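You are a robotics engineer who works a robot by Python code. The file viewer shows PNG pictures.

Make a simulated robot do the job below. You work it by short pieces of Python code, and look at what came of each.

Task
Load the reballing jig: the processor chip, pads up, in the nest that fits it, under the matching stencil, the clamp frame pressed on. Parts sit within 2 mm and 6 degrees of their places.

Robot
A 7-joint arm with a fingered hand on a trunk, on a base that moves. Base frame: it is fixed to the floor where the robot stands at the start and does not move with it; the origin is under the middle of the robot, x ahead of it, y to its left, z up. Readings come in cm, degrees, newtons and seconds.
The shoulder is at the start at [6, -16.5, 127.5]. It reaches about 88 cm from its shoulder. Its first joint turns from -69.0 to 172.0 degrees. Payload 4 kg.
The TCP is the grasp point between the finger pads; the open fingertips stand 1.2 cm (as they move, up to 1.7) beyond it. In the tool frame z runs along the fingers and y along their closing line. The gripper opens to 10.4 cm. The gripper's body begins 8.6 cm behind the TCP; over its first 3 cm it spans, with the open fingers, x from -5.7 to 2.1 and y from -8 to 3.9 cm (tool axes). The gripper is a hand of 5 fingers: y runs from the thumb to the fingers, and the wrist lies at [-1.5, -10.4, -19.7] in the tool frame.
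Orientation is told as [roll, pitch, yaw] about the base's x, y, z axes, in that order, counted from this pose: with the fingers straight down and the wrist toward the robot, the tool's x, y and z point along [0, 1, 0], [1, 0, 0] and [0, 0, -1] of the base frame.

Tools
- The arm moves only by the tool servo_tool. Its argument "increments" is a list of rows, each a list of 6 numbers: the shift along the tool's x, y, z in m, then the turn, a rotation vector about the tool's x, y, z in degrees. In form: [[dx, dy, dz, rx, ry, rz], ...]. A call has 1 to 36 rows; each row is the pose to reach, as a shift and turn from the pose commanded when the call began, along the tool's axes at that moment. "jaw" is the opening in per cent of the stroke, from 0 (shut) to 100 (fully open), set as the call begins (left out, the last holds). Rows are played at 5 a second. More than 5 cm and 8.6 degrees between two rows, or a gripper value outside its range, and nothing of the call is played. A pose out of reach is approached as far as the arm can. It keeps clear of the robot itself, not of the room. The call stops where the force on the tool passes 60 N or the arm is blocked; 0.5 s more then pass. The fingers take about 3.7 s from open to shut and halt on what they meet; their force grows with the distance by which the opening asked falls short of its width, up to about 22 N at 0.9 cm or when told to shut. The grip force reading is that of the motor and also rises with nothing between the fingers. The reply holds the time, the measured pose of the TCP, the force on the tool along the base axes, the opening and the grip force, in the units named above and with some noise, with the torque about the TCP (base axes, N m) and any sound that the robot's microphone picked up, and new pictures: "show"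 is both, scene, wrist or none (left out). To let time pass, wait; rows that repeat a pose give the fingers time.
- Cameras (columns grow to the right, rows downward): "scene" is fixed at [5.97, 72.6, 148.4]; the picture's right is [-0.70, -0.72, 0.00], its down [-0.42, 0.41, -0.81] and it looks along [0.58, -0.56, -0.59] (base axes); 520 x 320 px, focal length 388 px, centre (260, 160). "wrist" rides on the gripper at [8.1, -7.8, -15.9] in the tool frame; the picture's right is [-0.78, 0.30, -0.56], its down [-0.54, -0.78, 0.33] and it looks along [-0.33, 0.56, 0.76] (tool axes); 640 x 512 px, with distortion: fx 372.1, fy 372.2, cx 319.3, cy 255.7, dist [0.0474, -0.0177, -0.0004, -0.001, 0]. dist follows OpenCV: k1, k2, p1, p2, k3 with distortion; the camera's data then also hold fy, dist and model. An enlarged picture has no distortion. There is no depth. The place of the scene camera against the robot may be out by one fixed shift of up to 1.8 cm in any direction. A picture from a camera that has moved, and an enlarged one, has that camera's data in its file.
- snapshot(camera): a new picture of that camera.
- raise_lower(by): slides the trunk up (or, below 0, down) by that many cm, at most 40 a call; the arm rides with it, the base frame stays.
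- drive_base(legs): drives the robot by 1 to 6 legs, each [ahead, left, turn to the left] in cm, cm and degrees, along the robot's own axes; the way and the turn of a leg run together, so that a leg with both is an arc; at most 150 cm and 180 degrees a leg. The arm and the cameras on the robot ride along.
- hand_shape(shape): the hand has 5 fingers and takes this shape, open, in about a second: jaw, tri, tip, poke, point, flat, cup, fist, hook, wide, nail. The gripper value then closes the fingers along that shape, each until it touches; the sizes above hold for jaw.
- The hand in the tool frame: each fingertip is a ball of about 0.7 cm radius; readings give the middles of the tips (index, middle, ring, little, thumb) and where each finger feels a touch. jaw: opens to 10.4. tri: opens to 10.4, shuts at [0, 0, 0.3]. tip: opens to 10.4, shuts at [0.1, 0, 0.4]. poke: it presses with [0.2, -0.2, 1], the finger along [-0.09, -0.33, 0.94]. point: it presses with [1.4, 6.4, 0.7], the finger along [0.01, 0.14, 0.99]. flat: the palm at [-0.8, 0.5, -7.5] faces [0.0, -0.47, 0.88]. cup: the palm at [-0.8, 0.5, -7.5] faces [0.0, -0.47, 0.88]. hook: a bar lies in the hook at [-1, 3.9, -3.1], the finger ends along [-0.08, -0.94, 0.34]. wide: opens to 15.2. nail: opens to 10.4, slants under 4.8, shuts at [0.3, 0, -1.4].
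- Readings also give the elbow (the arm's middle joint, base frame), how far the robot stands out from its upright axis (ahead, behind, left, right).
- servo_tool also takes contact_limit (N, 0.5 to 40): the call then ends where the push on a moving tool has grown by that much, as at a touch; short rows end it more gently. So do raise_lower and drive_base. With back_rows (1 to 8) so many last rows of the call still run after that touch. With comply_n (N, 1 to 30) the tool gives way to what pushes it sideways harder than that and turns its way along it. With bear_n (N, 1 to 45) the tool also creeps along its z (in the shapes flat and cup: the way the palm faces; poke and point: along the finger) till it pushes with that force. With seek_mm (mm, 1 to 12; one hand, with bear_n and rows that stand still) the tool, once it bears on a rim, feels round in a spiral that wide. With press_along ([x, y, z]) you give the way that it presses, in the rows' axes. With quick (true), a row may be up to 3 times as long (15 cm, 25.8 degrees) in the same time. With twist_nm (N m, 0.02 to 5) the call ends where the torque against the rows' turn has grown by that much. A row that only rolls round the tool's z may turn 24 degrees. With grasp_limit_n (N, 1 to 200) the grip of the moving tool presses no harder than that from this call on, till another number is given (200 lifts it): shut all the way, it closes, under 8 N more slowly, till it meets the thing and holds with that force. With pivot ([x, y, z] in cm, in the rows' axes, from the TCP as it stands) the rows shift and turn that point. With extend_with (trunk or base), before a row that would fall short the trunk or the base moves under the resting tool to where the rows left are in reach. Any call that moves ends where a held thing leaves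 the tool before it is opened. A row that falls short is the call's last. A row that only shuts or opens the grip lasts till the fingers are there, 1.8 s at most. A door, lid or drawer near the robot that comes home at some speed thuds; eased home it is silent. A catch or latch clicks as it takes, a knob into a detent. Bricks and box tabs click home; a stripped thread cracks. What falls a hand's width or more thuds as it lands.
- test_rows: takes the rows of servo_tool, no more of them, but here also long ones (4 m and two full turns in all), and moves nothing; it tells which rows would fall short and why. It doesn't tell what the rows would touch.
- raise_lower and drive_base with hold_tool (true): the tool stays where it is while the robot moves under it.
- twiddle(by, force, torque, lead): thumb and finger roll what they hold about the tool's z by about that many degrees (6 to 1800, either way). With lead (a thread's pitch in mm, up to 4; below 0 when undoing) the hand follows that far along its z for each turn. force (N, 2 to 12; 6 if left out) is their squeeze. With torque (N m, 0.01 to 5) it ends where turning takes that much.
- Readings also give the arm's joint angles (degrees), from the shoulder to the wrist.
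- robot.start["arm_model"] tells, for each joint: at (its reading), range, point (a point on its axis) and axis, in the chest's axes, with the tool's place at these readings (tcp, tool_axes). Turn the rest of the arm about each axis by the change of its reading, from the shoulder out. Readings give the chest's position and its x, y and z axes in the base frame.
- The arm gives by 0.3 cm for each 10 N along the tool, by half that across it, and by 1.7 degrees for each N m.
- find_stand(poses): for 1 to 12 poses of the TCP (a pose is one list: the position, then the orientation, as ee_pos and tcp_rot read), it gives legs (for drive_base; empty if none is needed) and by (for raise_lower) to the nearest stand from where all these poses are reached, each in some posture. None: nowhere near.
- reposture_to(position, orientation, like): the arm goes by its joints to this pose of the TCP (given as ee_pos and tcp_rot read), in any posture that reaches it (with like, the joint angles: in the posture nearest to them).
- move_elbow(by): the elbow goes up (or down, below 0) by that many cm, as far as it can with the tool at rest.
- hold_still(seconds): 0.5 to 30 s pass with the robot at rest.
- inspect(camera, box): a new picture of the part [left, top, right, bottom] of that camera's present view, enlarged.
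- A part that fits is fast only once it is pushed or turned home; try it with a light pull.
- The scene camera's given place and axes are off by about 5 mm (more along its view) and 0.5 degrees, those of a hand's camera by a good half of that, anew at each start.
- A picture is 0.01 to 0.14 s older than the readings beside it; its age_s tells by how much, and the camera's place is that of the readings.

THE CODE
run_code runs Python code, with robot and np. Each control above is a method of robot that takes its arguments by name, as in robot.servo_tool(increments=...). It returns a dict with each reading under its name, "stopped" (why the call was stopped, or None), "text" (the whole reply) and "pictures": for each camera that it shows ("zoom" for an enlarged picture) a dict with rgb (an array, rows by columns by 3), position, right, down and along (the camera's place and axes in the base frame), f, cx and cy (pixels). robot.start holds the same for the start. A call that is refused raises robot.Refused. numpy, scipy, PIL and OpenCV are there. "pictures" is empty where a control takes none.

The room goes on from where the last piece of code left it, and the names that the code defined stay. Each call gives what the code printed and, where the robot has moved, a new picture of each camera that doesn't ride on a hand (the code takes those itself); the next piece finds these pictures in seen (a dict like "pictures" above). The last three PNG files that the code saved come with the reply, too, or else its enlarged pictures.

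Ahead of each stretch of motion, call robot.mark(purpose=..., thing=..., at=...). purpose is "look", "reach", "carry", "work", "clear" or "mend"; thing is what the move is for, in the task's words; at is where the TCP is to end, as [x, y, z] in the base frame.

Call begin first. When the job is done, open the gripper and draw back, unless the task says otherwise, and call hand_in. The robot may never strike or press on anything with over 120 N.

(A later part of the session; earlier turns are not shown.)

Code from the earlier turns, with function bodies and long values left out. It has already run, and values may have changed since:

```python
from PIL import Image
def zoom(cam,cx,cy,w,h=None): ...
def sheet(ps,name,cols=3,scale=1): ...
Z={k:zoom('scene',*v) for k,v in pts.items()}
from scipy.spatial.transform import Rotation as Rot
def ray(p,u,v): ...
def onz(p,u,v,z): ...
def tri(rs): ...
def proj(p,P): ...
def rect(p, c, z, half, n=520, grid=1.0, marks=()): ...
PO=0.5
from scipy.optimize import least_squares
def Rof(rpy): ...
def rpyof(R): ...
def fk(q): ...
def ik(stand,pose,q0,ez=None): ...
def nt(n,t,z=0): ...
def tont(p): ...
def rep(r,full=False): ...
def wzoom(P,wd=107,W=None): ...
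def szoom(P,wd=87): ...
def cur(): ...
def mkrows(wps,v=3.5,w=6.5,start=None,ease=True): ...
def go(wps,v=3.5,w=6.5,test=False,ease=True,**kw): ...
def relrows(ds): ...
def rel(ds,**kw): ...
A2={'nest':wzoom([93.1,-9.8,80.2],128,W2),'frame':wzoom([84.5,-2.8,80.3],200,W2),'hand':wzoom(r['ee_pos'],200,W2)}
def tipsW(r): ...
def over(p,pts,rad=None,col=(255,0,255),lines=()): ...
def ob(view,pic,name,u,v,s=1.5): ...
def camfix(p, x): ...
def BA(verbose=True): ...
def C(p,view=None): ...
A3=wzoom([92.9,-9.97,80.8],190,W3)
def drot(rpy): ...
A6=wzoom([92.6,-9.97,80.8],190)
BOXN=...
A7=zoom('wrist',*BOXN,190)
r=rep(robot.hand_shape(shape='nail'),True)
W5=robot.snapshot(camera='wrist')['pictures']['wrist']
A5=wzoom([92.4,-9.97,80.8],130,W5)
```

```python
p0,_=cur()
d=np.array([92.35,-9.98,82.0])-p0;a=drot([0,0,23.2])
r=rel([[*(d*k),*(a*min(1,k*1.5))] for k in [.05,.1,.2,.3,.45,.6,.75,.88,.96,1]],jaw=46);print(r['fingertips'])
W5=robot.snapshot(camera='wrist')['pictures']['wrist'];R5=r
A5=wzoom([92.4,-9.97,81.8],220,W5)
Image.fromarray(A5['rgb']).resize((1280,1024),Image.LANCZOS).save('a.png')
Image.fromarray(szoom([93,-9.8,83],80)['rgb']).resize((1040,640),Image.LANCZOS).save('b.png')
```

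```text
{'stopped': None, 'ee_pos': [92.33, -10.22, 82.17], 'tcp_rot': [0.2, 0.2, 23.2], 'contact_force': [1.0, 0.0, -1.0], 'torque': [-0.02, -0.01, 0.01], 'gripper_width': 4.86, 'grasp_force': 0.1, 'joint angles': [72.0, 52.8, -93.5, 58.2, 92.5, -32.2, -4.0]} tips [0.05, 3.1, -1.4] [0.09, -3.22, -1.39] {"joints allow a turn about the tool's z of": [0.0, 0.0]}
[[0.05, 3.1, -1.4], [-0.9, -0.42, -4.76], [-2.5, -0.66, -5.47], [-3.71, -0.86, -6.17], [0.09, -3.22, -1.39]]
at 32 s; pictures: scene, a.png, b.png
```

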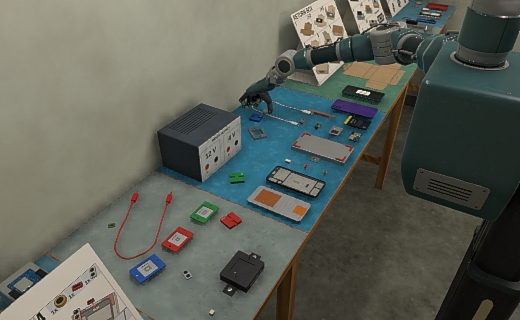

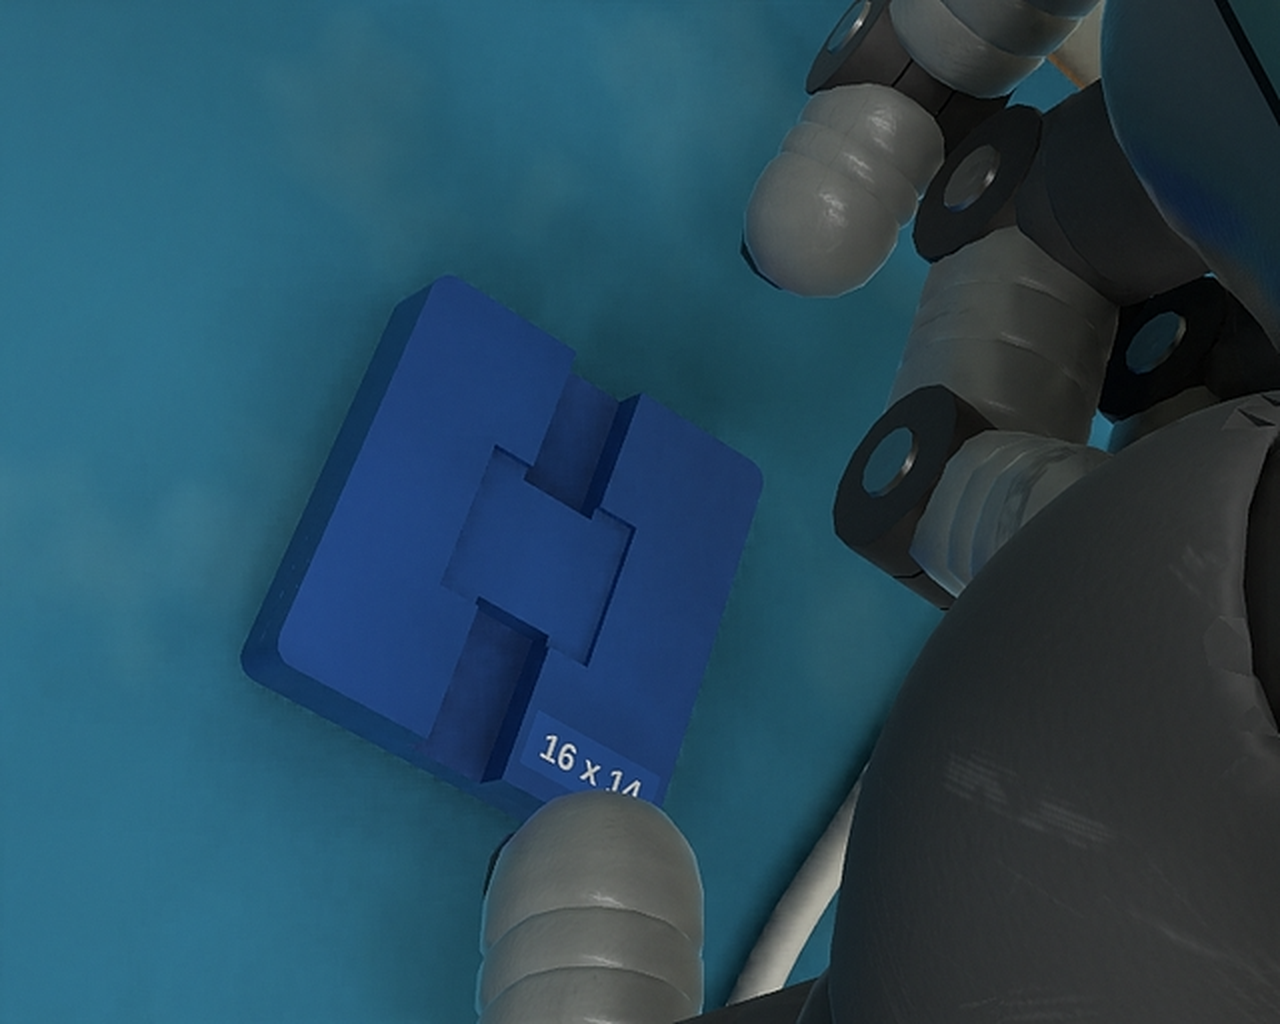

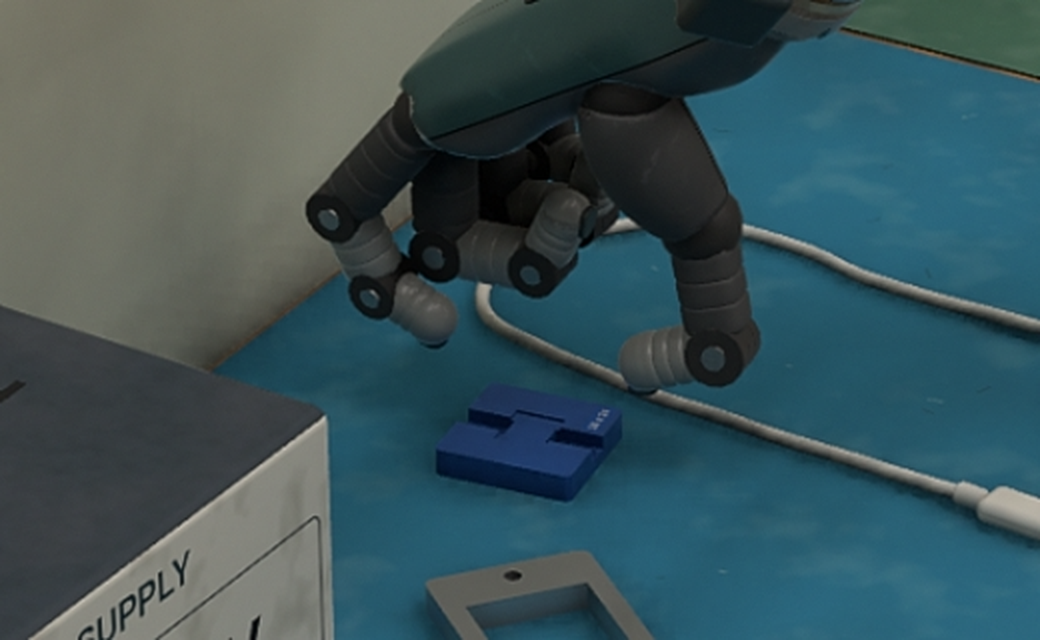

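```python
p0,_=cur()
d=np.array([92.38,-9.9,79.85])-p0
r=rel([[d[0]*.6,d[1]*.6,d[2]*.25],[d[0],d[1],d[2]*.6],[d[0],d[1],d[2]*.88],[*d]]+[[d[0],d[1],d[2]-.12*k] for k in range(1,7)],contact_limit=2.5);print(r['fingertips'])
A5=wzoom([92.3,-9.84,80.8],220)
Image.fromarray(A5['rgb']).resize((1280,1024),Image.LANCZOS).save('a.png')
Image.fromarray(szoom([93,-9.8,82],70)['rgb']).resize((1040,640),Image.LANCZOS).save('b.png')
```

```text
{'stopped': "stopped in row 10: the force on the tool changed by as much as was asked; the commanded pose now lies on the row's line, as far along as the tool got", 'ee_pos': [92.35, -9.79, 79.42], 'tcp_rot': [0.1, 0.2, 23.3], 'contact_force': [0.5, 0.6, 0.8], 'torque': [-0.03, 0.03, 0.0], 'gripper_width': 4.77, 'grasp_force': 0.1, 'joint angles': [68.6, 50.1, -92.1, 54.2, 93.8, -30.2, -6.6]} tips [0.05, 3.1, -1.4] [0.12, -3.12, -1.43] {'touch': [None, None, None, None, [-0.17, -2.61, -0.68]], "joints allow a turn about the tool's z of": [0.0, 0.0], 'stopped in row 10': "the force on the tool changed by as much as was asked; the commanded pose now lies on the row's line, as far along as the tool got"}
[[0.05, 3.1, -1.4], [-0.9, -0.42, -4.76], [-2.5, -0.66, -5.47], [-3.71, -0.86, -6.17], [0.12, -3.12, -1.43]]
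at 34 s; pictures: scene, a.png, b.png
```

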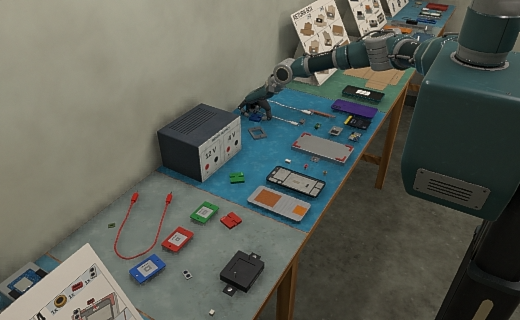

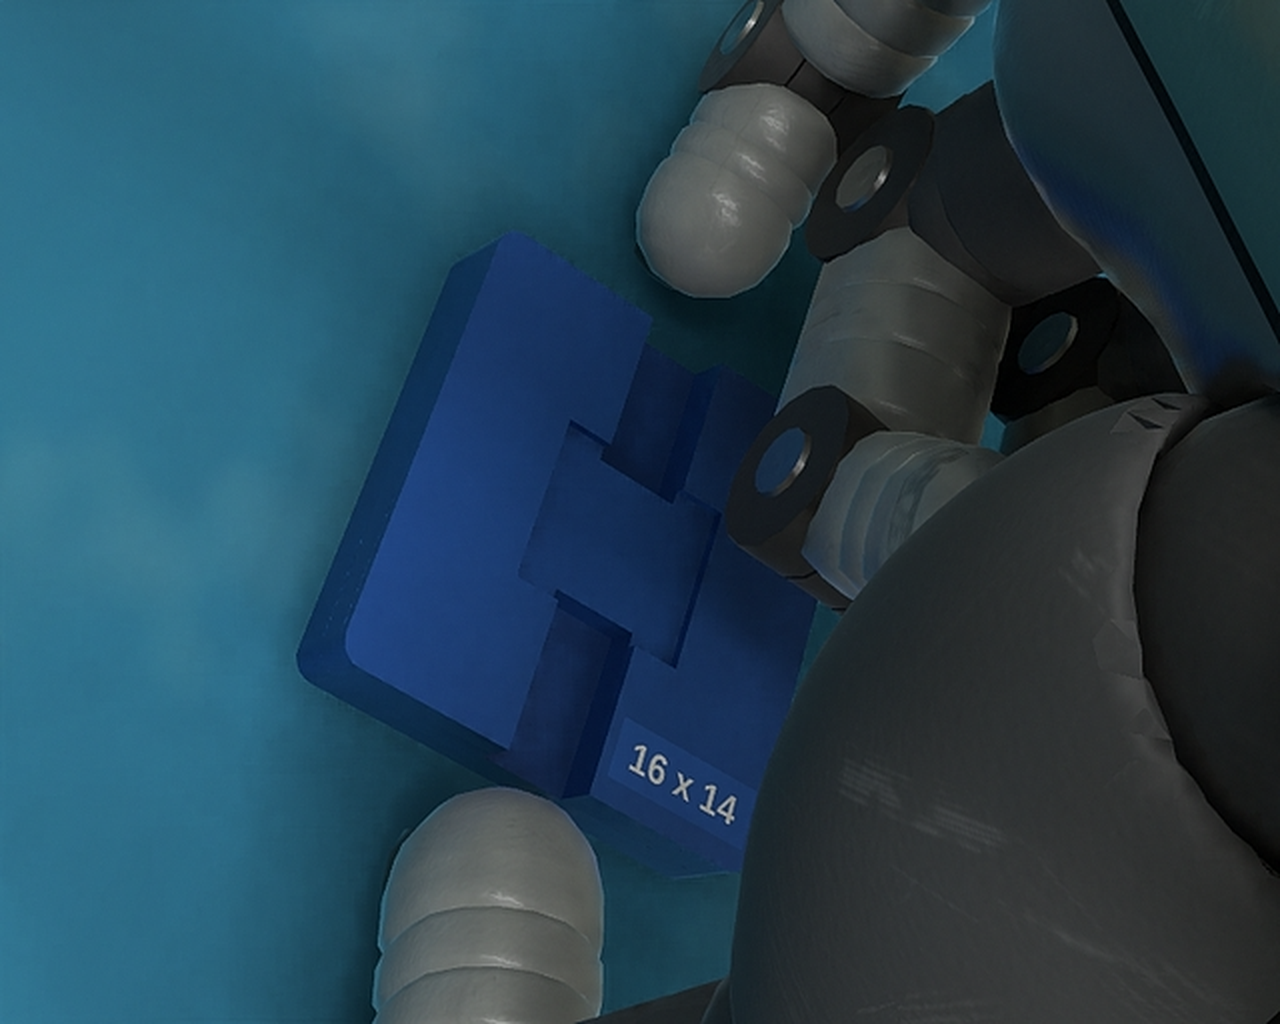

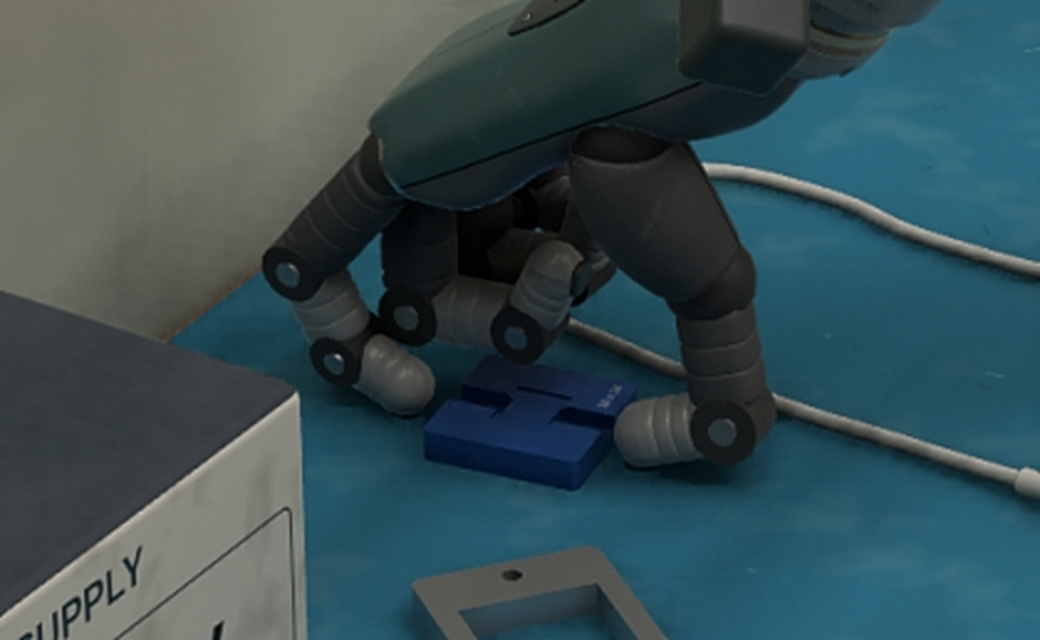

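```python
r=rel([[0,-.03,.1],[0,-.03,.1]],jaw=24,grasp_limit_n=5);print(r['fingertips'])
if r['grasp_force']<3.5: r=rep(robot.hold_still(seconds=.5))
BOXN=tuple(proj(robot.snapshot(camera='wrist')['pictures']['wrist'],np.array([92.3,-9.84,80.5]))[0])
A6=zoom('wrist',*BOXN,190);R6=r
Image.fromarray(A6['rgb']).resize((1280,1024),Image.LANCZOS).save('a.png')
Image.fromarray(szoom([93,-9.8,82],70)['rgb']).resize((1040,640),Image.LANCZOS).save('b.png')
```

```text
{'stopped': None, 'ee_pos': [92.45, -9.99, 79.58], 'tcp_rot': [0.2, 0.2, 23.2], 'contact_force': [0.2, 0.3, 1.6], 'torque': [-0.02, 0.04, -0.01], 'gripper_width': 3.56, 'grasp_force': 4.7, 'joint angles': [68.7, 50.2, -92.0, 54.2, 93.9, -30.3, -6.7]} tips [0.14, 2.33, -1.41] [0.11, -2.57, -1.52] {'touch': [[-0.25, 1.94, -0.85], None, None, None, [-0.2, -2.12, -0.91]], "joints allow a turn about the tool's z of": [0.0, 0.0]}
[[0.14, 2.33, -1.41], [-0.87, -0.41, -5.15], [-2.46, -0.72, -5.85], [-3.54, -0.83, -6.52], [0.11, -2.57, -1.52]]
at 35 s; pictures: scene, a.png, b.png
```

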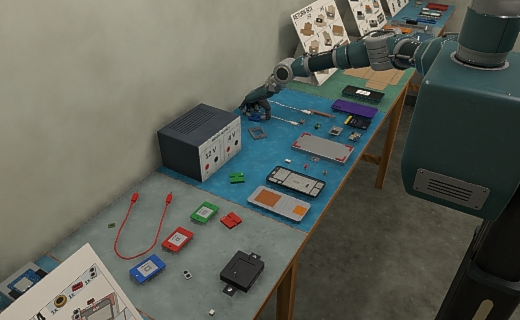

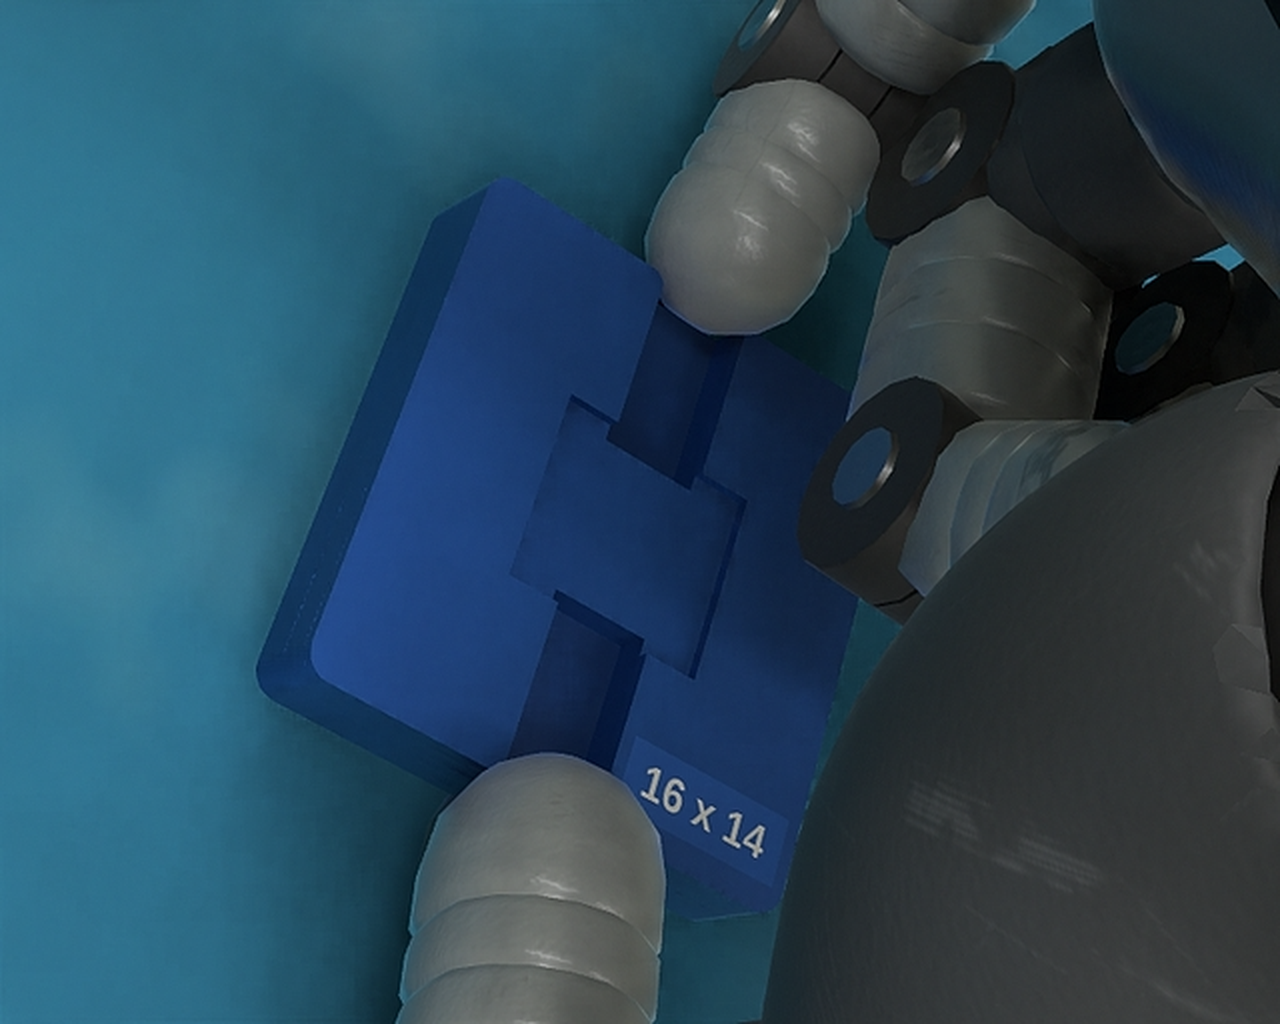

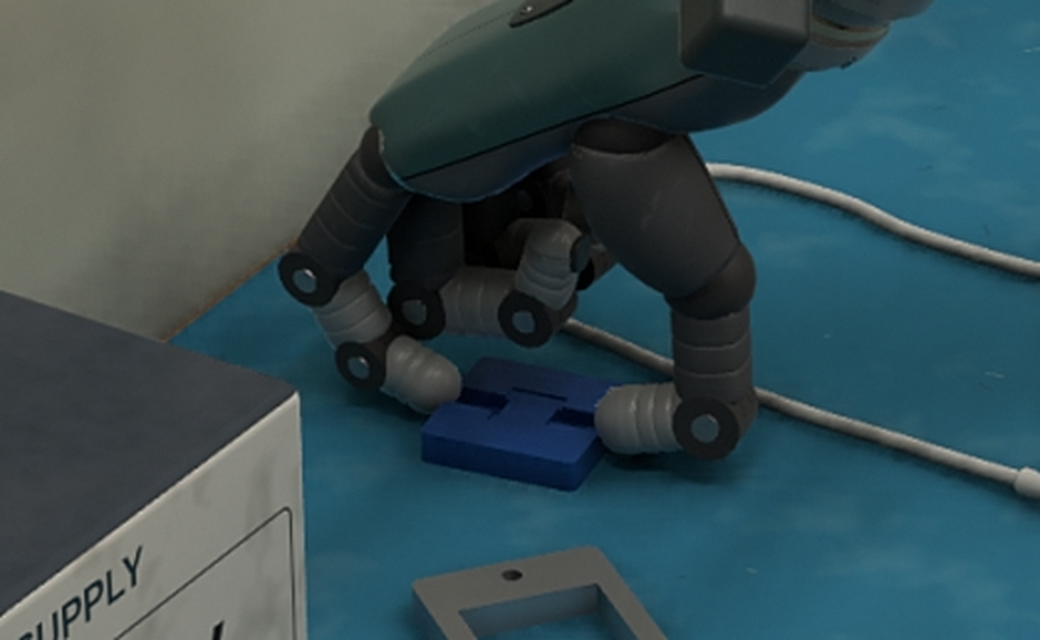

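```python
robot.mark(purpose='carry',thing='nest to the jig',at=[46.3,38.0,81.5])
r=rel([[0,0,.2],[0,0,.7],[0,0,1.4],[0,0,1.8]]);print(r['fingertips'])
A7=zoom('wrist',*BOXN,190);R7=r
sheet([A6,A7],'a.png',cols=2)
Image.fromarray(szoom([93,-9.8,82],70)['rgb']).resize((1040,640),Image.LANCZOS).save('b.png')
```

```text
{'stopped': None, 'ee_pos': [92.36, -9.96, 81.1], 'tcp_rot': [0.1, 0.2, 23.3], 'contact_force': [-0.3, -0.2, -0.3], 'torque': [0.0, 0.02, -0.02], 'gripper_width': 3.43, 'grasp_force': 5.0, 'joint angles': [70.3, 51.8, -92.1, 56.9, 92.0, -31.7, -4.4]} tips [0.14, 2.33, -1.41] [0.19, -2.56, -1.5] {'touch': [[-0.09, 1.94, -0.96], None, None, None, [-0.1, -1.99, -0.8]], "joints allow a turn about the tool's z of": [0.0, 0.0]}
[[0.14, 2.33, -1.41], [-0.87, -0.35, -5.65], [-2.46, -0.56, -6.42], [-3.58, -0.6, -6.91], [0.19, -2.56, -1.5]]
at 37 s; pictures: scene, a.png, b.png
```

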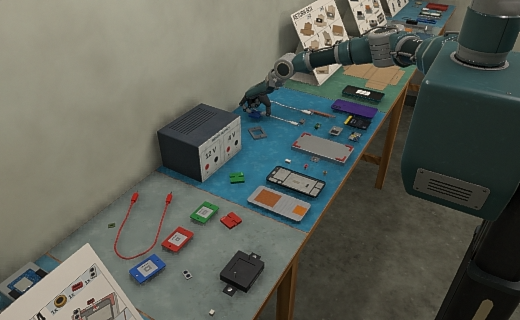

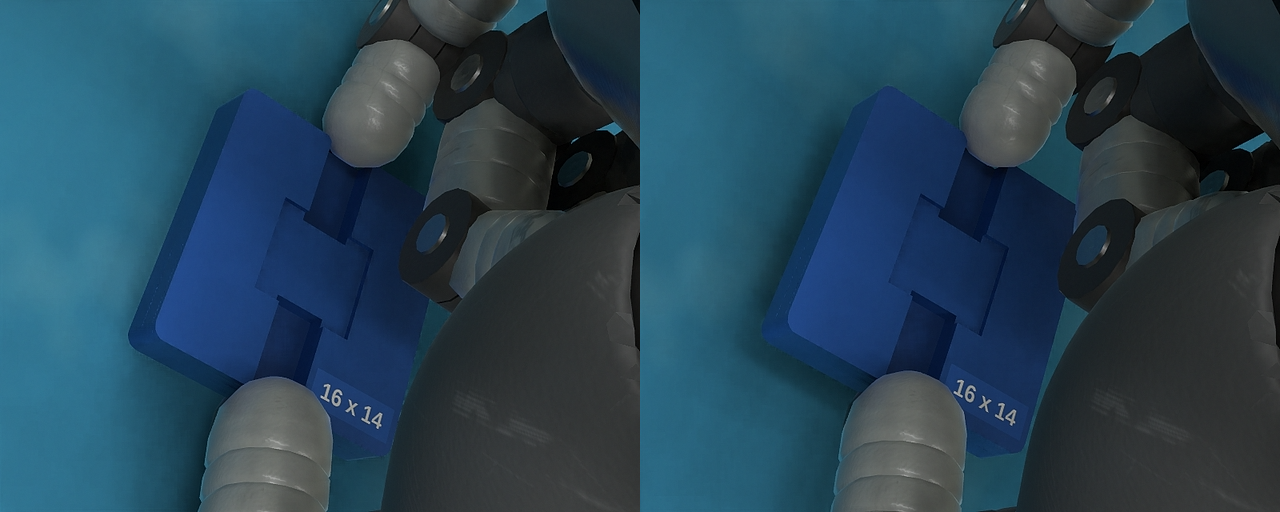

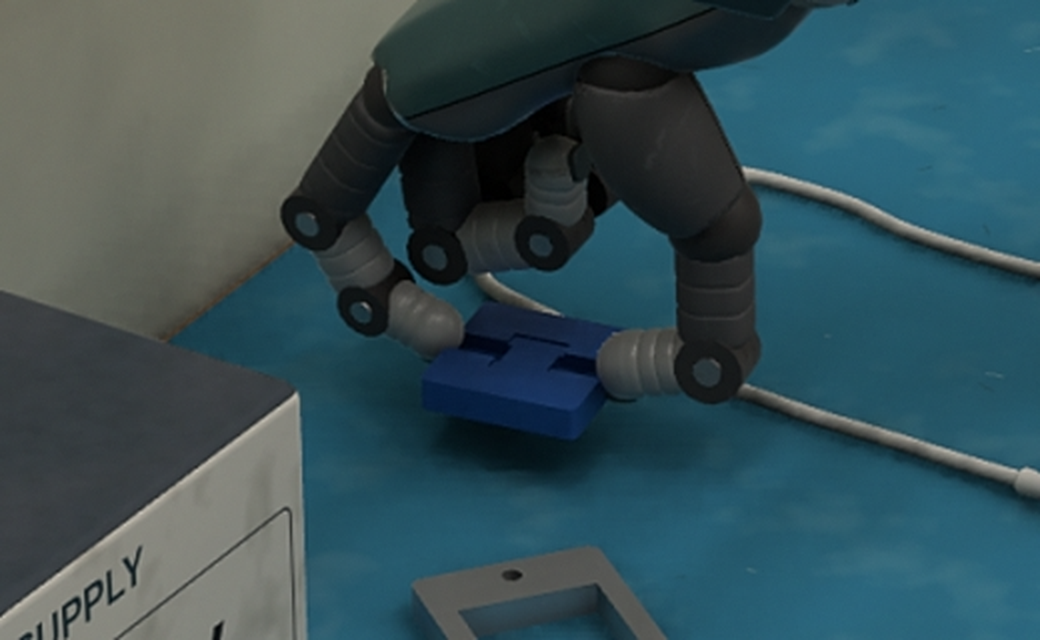

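```python
ZJ=zoom('scene',242,268,60)
Image.fromarray(ZJ['rgb']).resize((1560,960),Image.LANCZOS).save('a.png')
rect(C(Z['jig']),[46.3,38.3],82.0,5.5,n=1100).save('b.png')
print(onz(C(Z['chip?']),1310-1040,802-640,80.12), onz(C(Z['sb']),263,470-320,81.1))
wp=[[91.5,-10.2,84,0,0,23],[*nt(75,-31,86.5),0,0,20],[*nt(55.5,-22,86.5),0,0,15.2]]
t=go(wp,test=True)
```

```text
[79.18424555 52.02885781 80.12      ] [60.80803617 52.91345263 81.1       ]
13 0.0361113177907942 0.9609654358274546
every row is in reach
fingertips at the last pose, as now bent (base frame): [[61.5, -5.8, 87.8], [59.2, -7.6, 92.1], [59.3, -9.2, 92.8], [59.6, -10.3, 93.3], [56.7, -7.1, 87.9]]
at 37 s; pictures: scene, a.png, b.png
```

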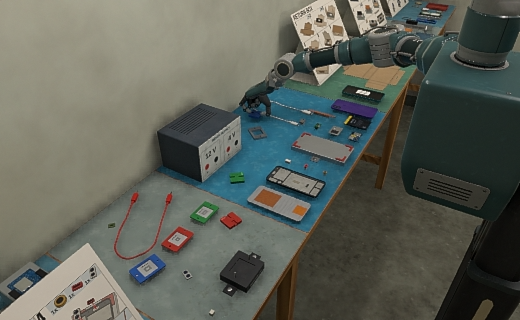

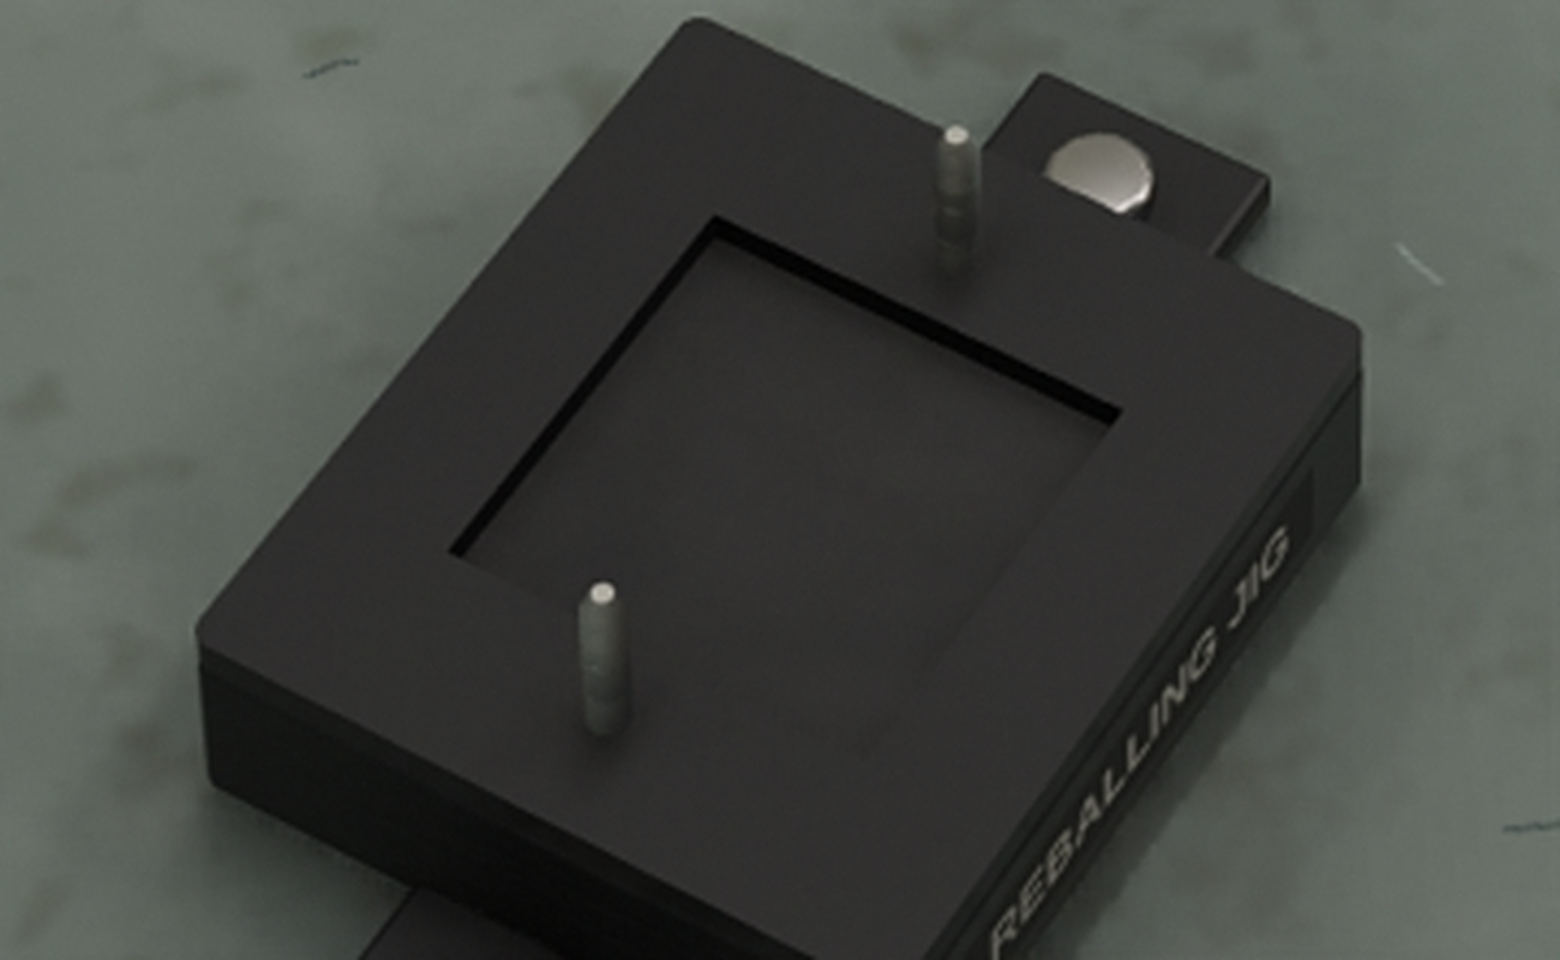

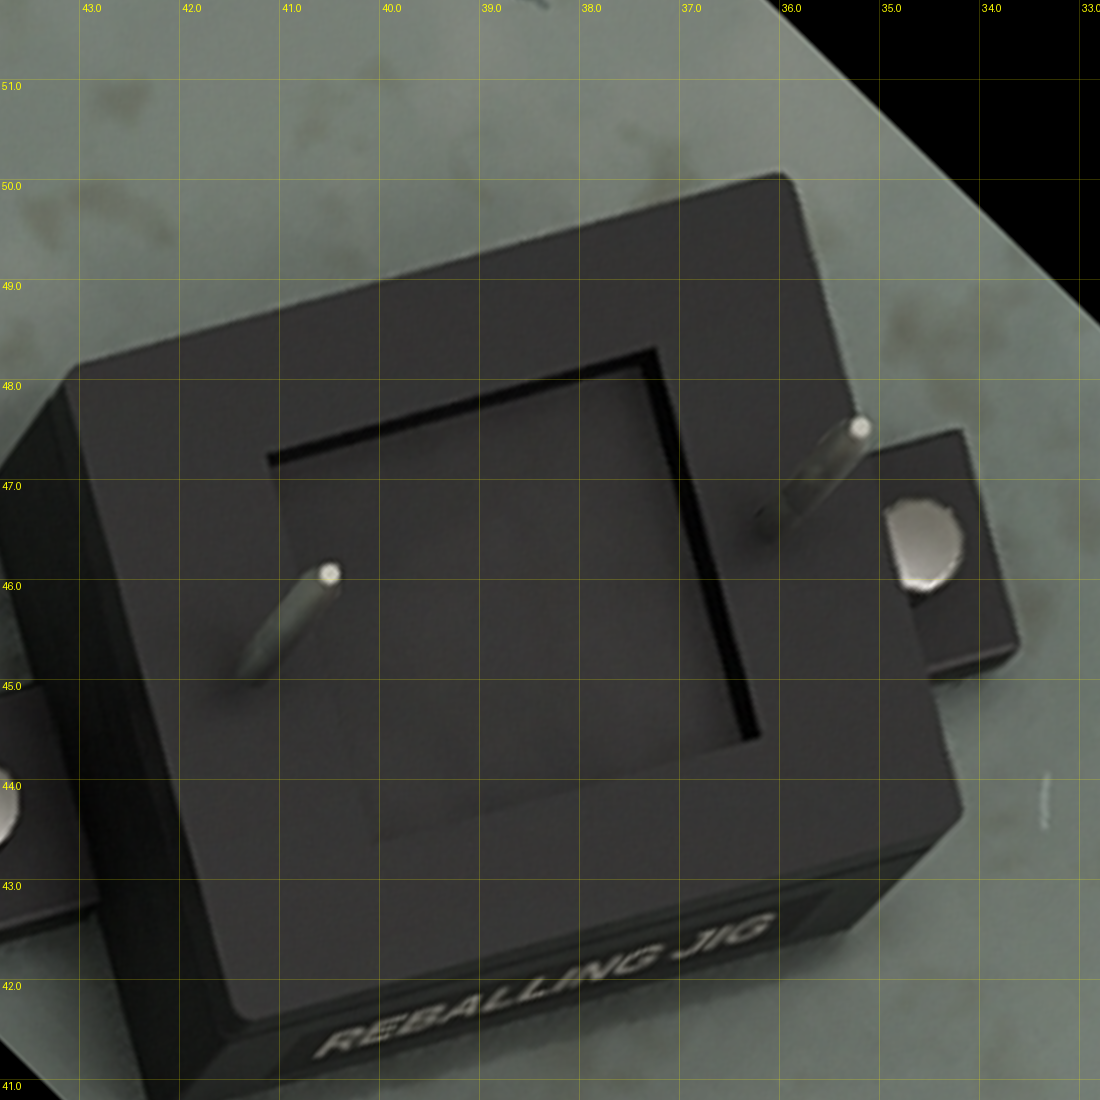

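```python
r=go(wp)
if r['stopped'] is None and r['gripper_width']>3.0:
    r=rep(robot.drive_base(legs=[[0,46,0]]),True)
W8=robot.snapshot(camera='wrist')['pictures']['wrist'];R8=r
Image.fromarray(W8['rgb']).resize((1280,1024),Image.LANCZOS).save('a.png')
A8=zoom('wrist',*BOXN,190);J8=wzoom([45.85,38.65,82.3],170,W8)
sheet([A8,J8],'b.png',cols=2)
```

```text
{'stopped': None, 'ee_pos': [59.25, -6.45, 86.54], 'tcp_rot': [0.1, -0.1, 15.3], 'contact_force': [0.3, 0.2, -0.4], 'torque': [0.0, 0.0, 0.0], 'gripper_width': 3.42, 'grasp_force': 4.6, 'joint angles': [63.6, 90.2, -99.4, 139.1, 22.2, -50.9, 75.4]} tips [0.14, 2.33, -1.41] [0.06, -2.62, -1.55] {'touch': [[-0.21, 1.97, -0.8], None, None, None, [-0.19, -1.97, -0.77]], "joints allow a turn about the tool's z of": [100.0, -30.0]}
time_s: 44.1
ee_pos: [47.41, 37.32, 86.44]
tcp_rot: [0.1, -0.2, 14.8]
contact_force: [-0.8, 0.6, -0.5]
torque: [-0.02, -0.01, 0.03]
gripper_width: 3.42
grasp_force: 4.8
shape: nail
fingertips: [[0.14, 2.33, -1.41], [-0.87, -0.35, -5.65], [-2.51, -0.51, -6.37], [-3.58, -0.6, -6.91], [0.06, -2.62, -1.55]]
touch: [[-0.2, 2.02, -0.77], -, -, -, [-0.32, -2.01, -0.88]]
joint angles: [63.6, 90.2, -99.4, 139.1, 22.1, -50.9, 75.4]
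elbow: [25.55, 6.8, 119.57]
trunk travel left (down, up): [-70.0, 21.0]
robot x, y, heading: [5.66, 53.85, 14.6]
stands out: [42.9, 24.0, 24.0, 57.7]
chest position: [5.55, 53.32, 120.48]
chest axes: [[0.9674, 0.2533, -0.001], [-0.2533, 0.9674, 0.0033], [0.0018, -0.0029, 1.0]]
at 44 s; pictures: scene, a.png, b.png
```

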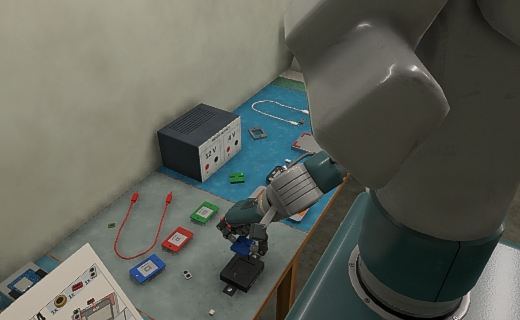

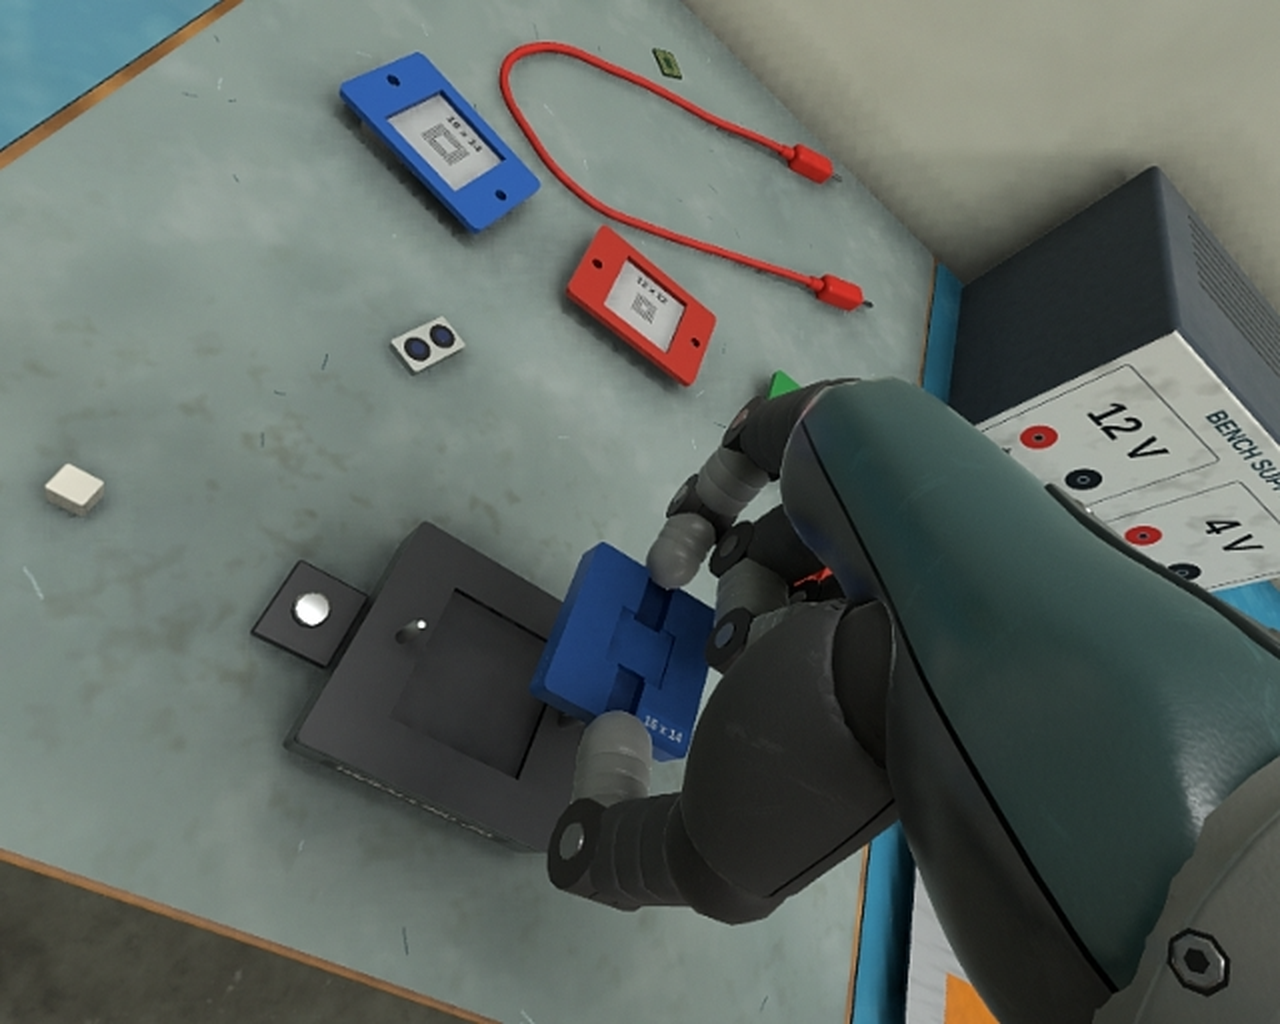

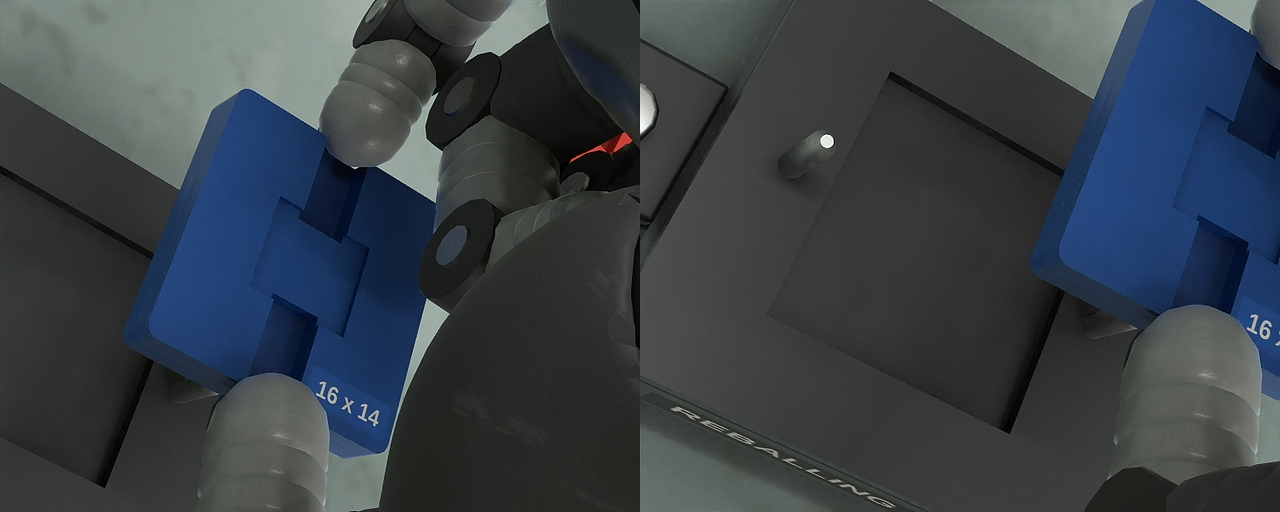

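```python
from scipy.ndimage import map_coordinates, gaussian_filter
def T_of(x): return Rot.from_euler('xyz',x[3:6],degrees=True).as_matrix(),np.array(x[:3])
def edge_meas(p,A,B,rng,step=5,minc=2.0):
    if '_g' not in p: p['_g']=gaussian_filter(p['rgb'].astype(float),(0.8,0.8,0))
    g=p['_g'];H,Wd=g.shape[:2]
    a,b=proj(p,np.array([A,B]));L=np.linalg.norm(b-a);n=max(2,int(L/step));tt=(b-a)/L;nn=np.array([-tt[1],tt[0]])
    out=[];ks=np.arange(-rng,rng+.01,.5)
    for s in (np.arange(n)+.5)/n:
        c=proj(p,A+(B-A)*s)[0]
        if not(rng<c[0]<Wd-rng and rng<c[1]<H-rng): continue
        prof=0
        for o in (-2,-1,0,1,2):
            q=c+ks[:,None]*nn+o*tt-PO
            prof=prof+np.stack([map_coordinates(g[...,ch],[q[:,1],q[:,0]],order=1) for ch in range(3)],-1)/5
        gr=np.linalg.norm(prof[2:]-prof[:-2],axis=1);k=gr.argmax()
        if gr[k]<minc or k==0 or k==len(gr)-1: continue
        dk=.5*(gr[k-1]-gr[k+1])/(gr[k-1]-2*gr[k]+gr[k+1]-1e-9)
        out.append((s,c+(ks[k+1]+dk*.5)*nn,nn))
    return out
def fit(views,x0,sig,rngs=(12,6,3,2.5),verbose=True,minc=2.0):
    # views: list of (pic, segfun(x)->array[k,2,3] in the model frame); x[:6] pose
    x=np.array(x0,float);sig=np.array(sig,float)
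    def segs(fn,x):
        R,t=T_of(x);return np.array(fn(x),float)@R.T+t
    for rng in rngs:
        M=[]
        for p,fn in views:
            m=[(k,*e) for k,(A,B) in enumerate(segs(fn,x)) for e in edge_meas(p,A,B,rng,minc=minc)]
            M.append((np.array([e[0] for e in m],int),np.array([e[1] for e in m]),np.array([e[2] for e in m]),np.array([e[3] for e in m])))
        def f(y):
            r=[]
            for (p,fn),(k,s,c,nn) in zip(views,M):
                S=segs(fn,y);P=S[k,0]+(S[k,1]-S[k,0])*s[:,None]
                r.append(((proj(p,P)-c)*nn).sum(1))
            r=np.concatenate(r);sc=max(.5,rng/5)
            r=np.sign(r)*np.sqrt(np.log1p((r/sc)**2))
            return np.r_[r,(y-np.array(x0))/sig]
        s=least_squares(f,x,x_scale=np.minimum(sig,1));x=s.x
    sd=np.sqrt(np.diag(np.linalg.inv(s.jac.T@s.jac)))
    if verbose: print('fit',x.round(3).tolist(),'sd',sd.round(3).tolist(),'n',len(s.fun)-len(x),'med',np.median(np.abs(s.fun[:-len(x)])).round(2))
    return x
def drawfit(p,items):
    L=[]
    for fn,x in items:
        R,t=T_of(x);L+=list(np.array(fn(x),float)@R.T+t)
    return over(p,[],lines=L)
def nest_all(x):
    a,b,g,h=x[6:10] if len(x)>6 else ND
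    return [[[-1.7,2,0],[1.7,2,0]],[[-1.7,2,-h],[1.7,2,-h]],[[2,1.7,0],[2,.6,0]],[[-2,1.7,0],[-2,.7,0]],[[-2,1.7,-h],[-2,.7,-h]],
      [[a,b-.03,0],[a,g+.03,0]],[[-a+.05,-b,0],[a-.05,-b,0]],[[a+.1,-g,0],[1.7,-g,0]],[[-a-.1,-g,0],[-1.5,-g,0]],[[2,-.7,0],[2,-1.2,0]],[[-1.7,-2,0],[-.6,-2,0]],[[-2,-1.2,-h],[-2,-1.7,-h]],
      [[2,-1.2,0],[2,-1.7,0]],[[-.6,-2,0],[1.7,-2,0]]]
nest_held=lambda x:nest_all(x)[:12]
ND=[.725,.825,.4,.8]
xn=fit([(C(A2['nest'],'2'),nest_all)],[92.9,-9.97,80.8,0,0,22.9]+ND,[1,1,1,3,3,3,.05,.05,.05,.1])
xn3=fit([(C(A3),nest_all)],[92.85,-9.97,80.8,0,0,22.9]+ND,[1,1,1,3,3,3,.05,.05,.05,.1])
ND=list((xn[6:]+xn3[6:])/2)
xn6=fit([(C(A6),nest_held)],[92.35,-9.9,80.8,0,0,23.2],[1,1,1,3,3,3])
def toolof(r): return Rof(r['tcp_rot']),np.array(r['ee_pos'])
def carry(x,r0,r1):
    R,t=T_of(x);Ra,pa=toolof(r0);Rb,pb=toolof(r1);D=Rb@Ra.T
    return np.r_[pb+D@(t-pa),Rot.from_matrix(D@R).as_euler('xyz',degrees=True),x[6:]]
xn8=fit([(C(A8),nest_held)],carry(xn6,R6,R8),[1,1,1,5,5,5])
rect(C(J8),[45.85,38.65],82.0,4.5,n=900).save('b.png')
sheet([drawfit(C(A3),[(nest_all,xn3)]),drawfit(C(A8),[(nest_held,xn8)])],'a.png',cols=2)
```

```text
fit [92.851, -9.947, 80.902, -0.226, 0.055, 22.555, 0.724, 0.826, 0.395, 0.799] sd [0.007, 0.003, 0.012, 0.08, 0.069, 0.028, 0.003, 0.002, 0.001, 0.005] n 290 med 0.12
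fit [92.824, -9.984, 80.817, -0.177, -0.026, 22.555, 0.724, 0.827, 0.395, 0.799] sd [0.009, 0.004, 0.014, 0.106, 0.088, 0.04, 0.005, 0.002, 0.002, 0.007] n 210 med 0.1
fit [93.129, -10.28, 79.47, 3.457, -4.753, 25.761] sd [0.009, 0.003, 0.014, 0.215, 0.229, 0.093] n 85 med 0.14
fit [48.095, 36.932, 86.227, 0.883, -4.426, 17.096] sd [0.008, 0.004, 0.014, 0.229, 0.231, 0.093] n 87 med 0.09
at 44 s; pictures: b.png, a.png
```

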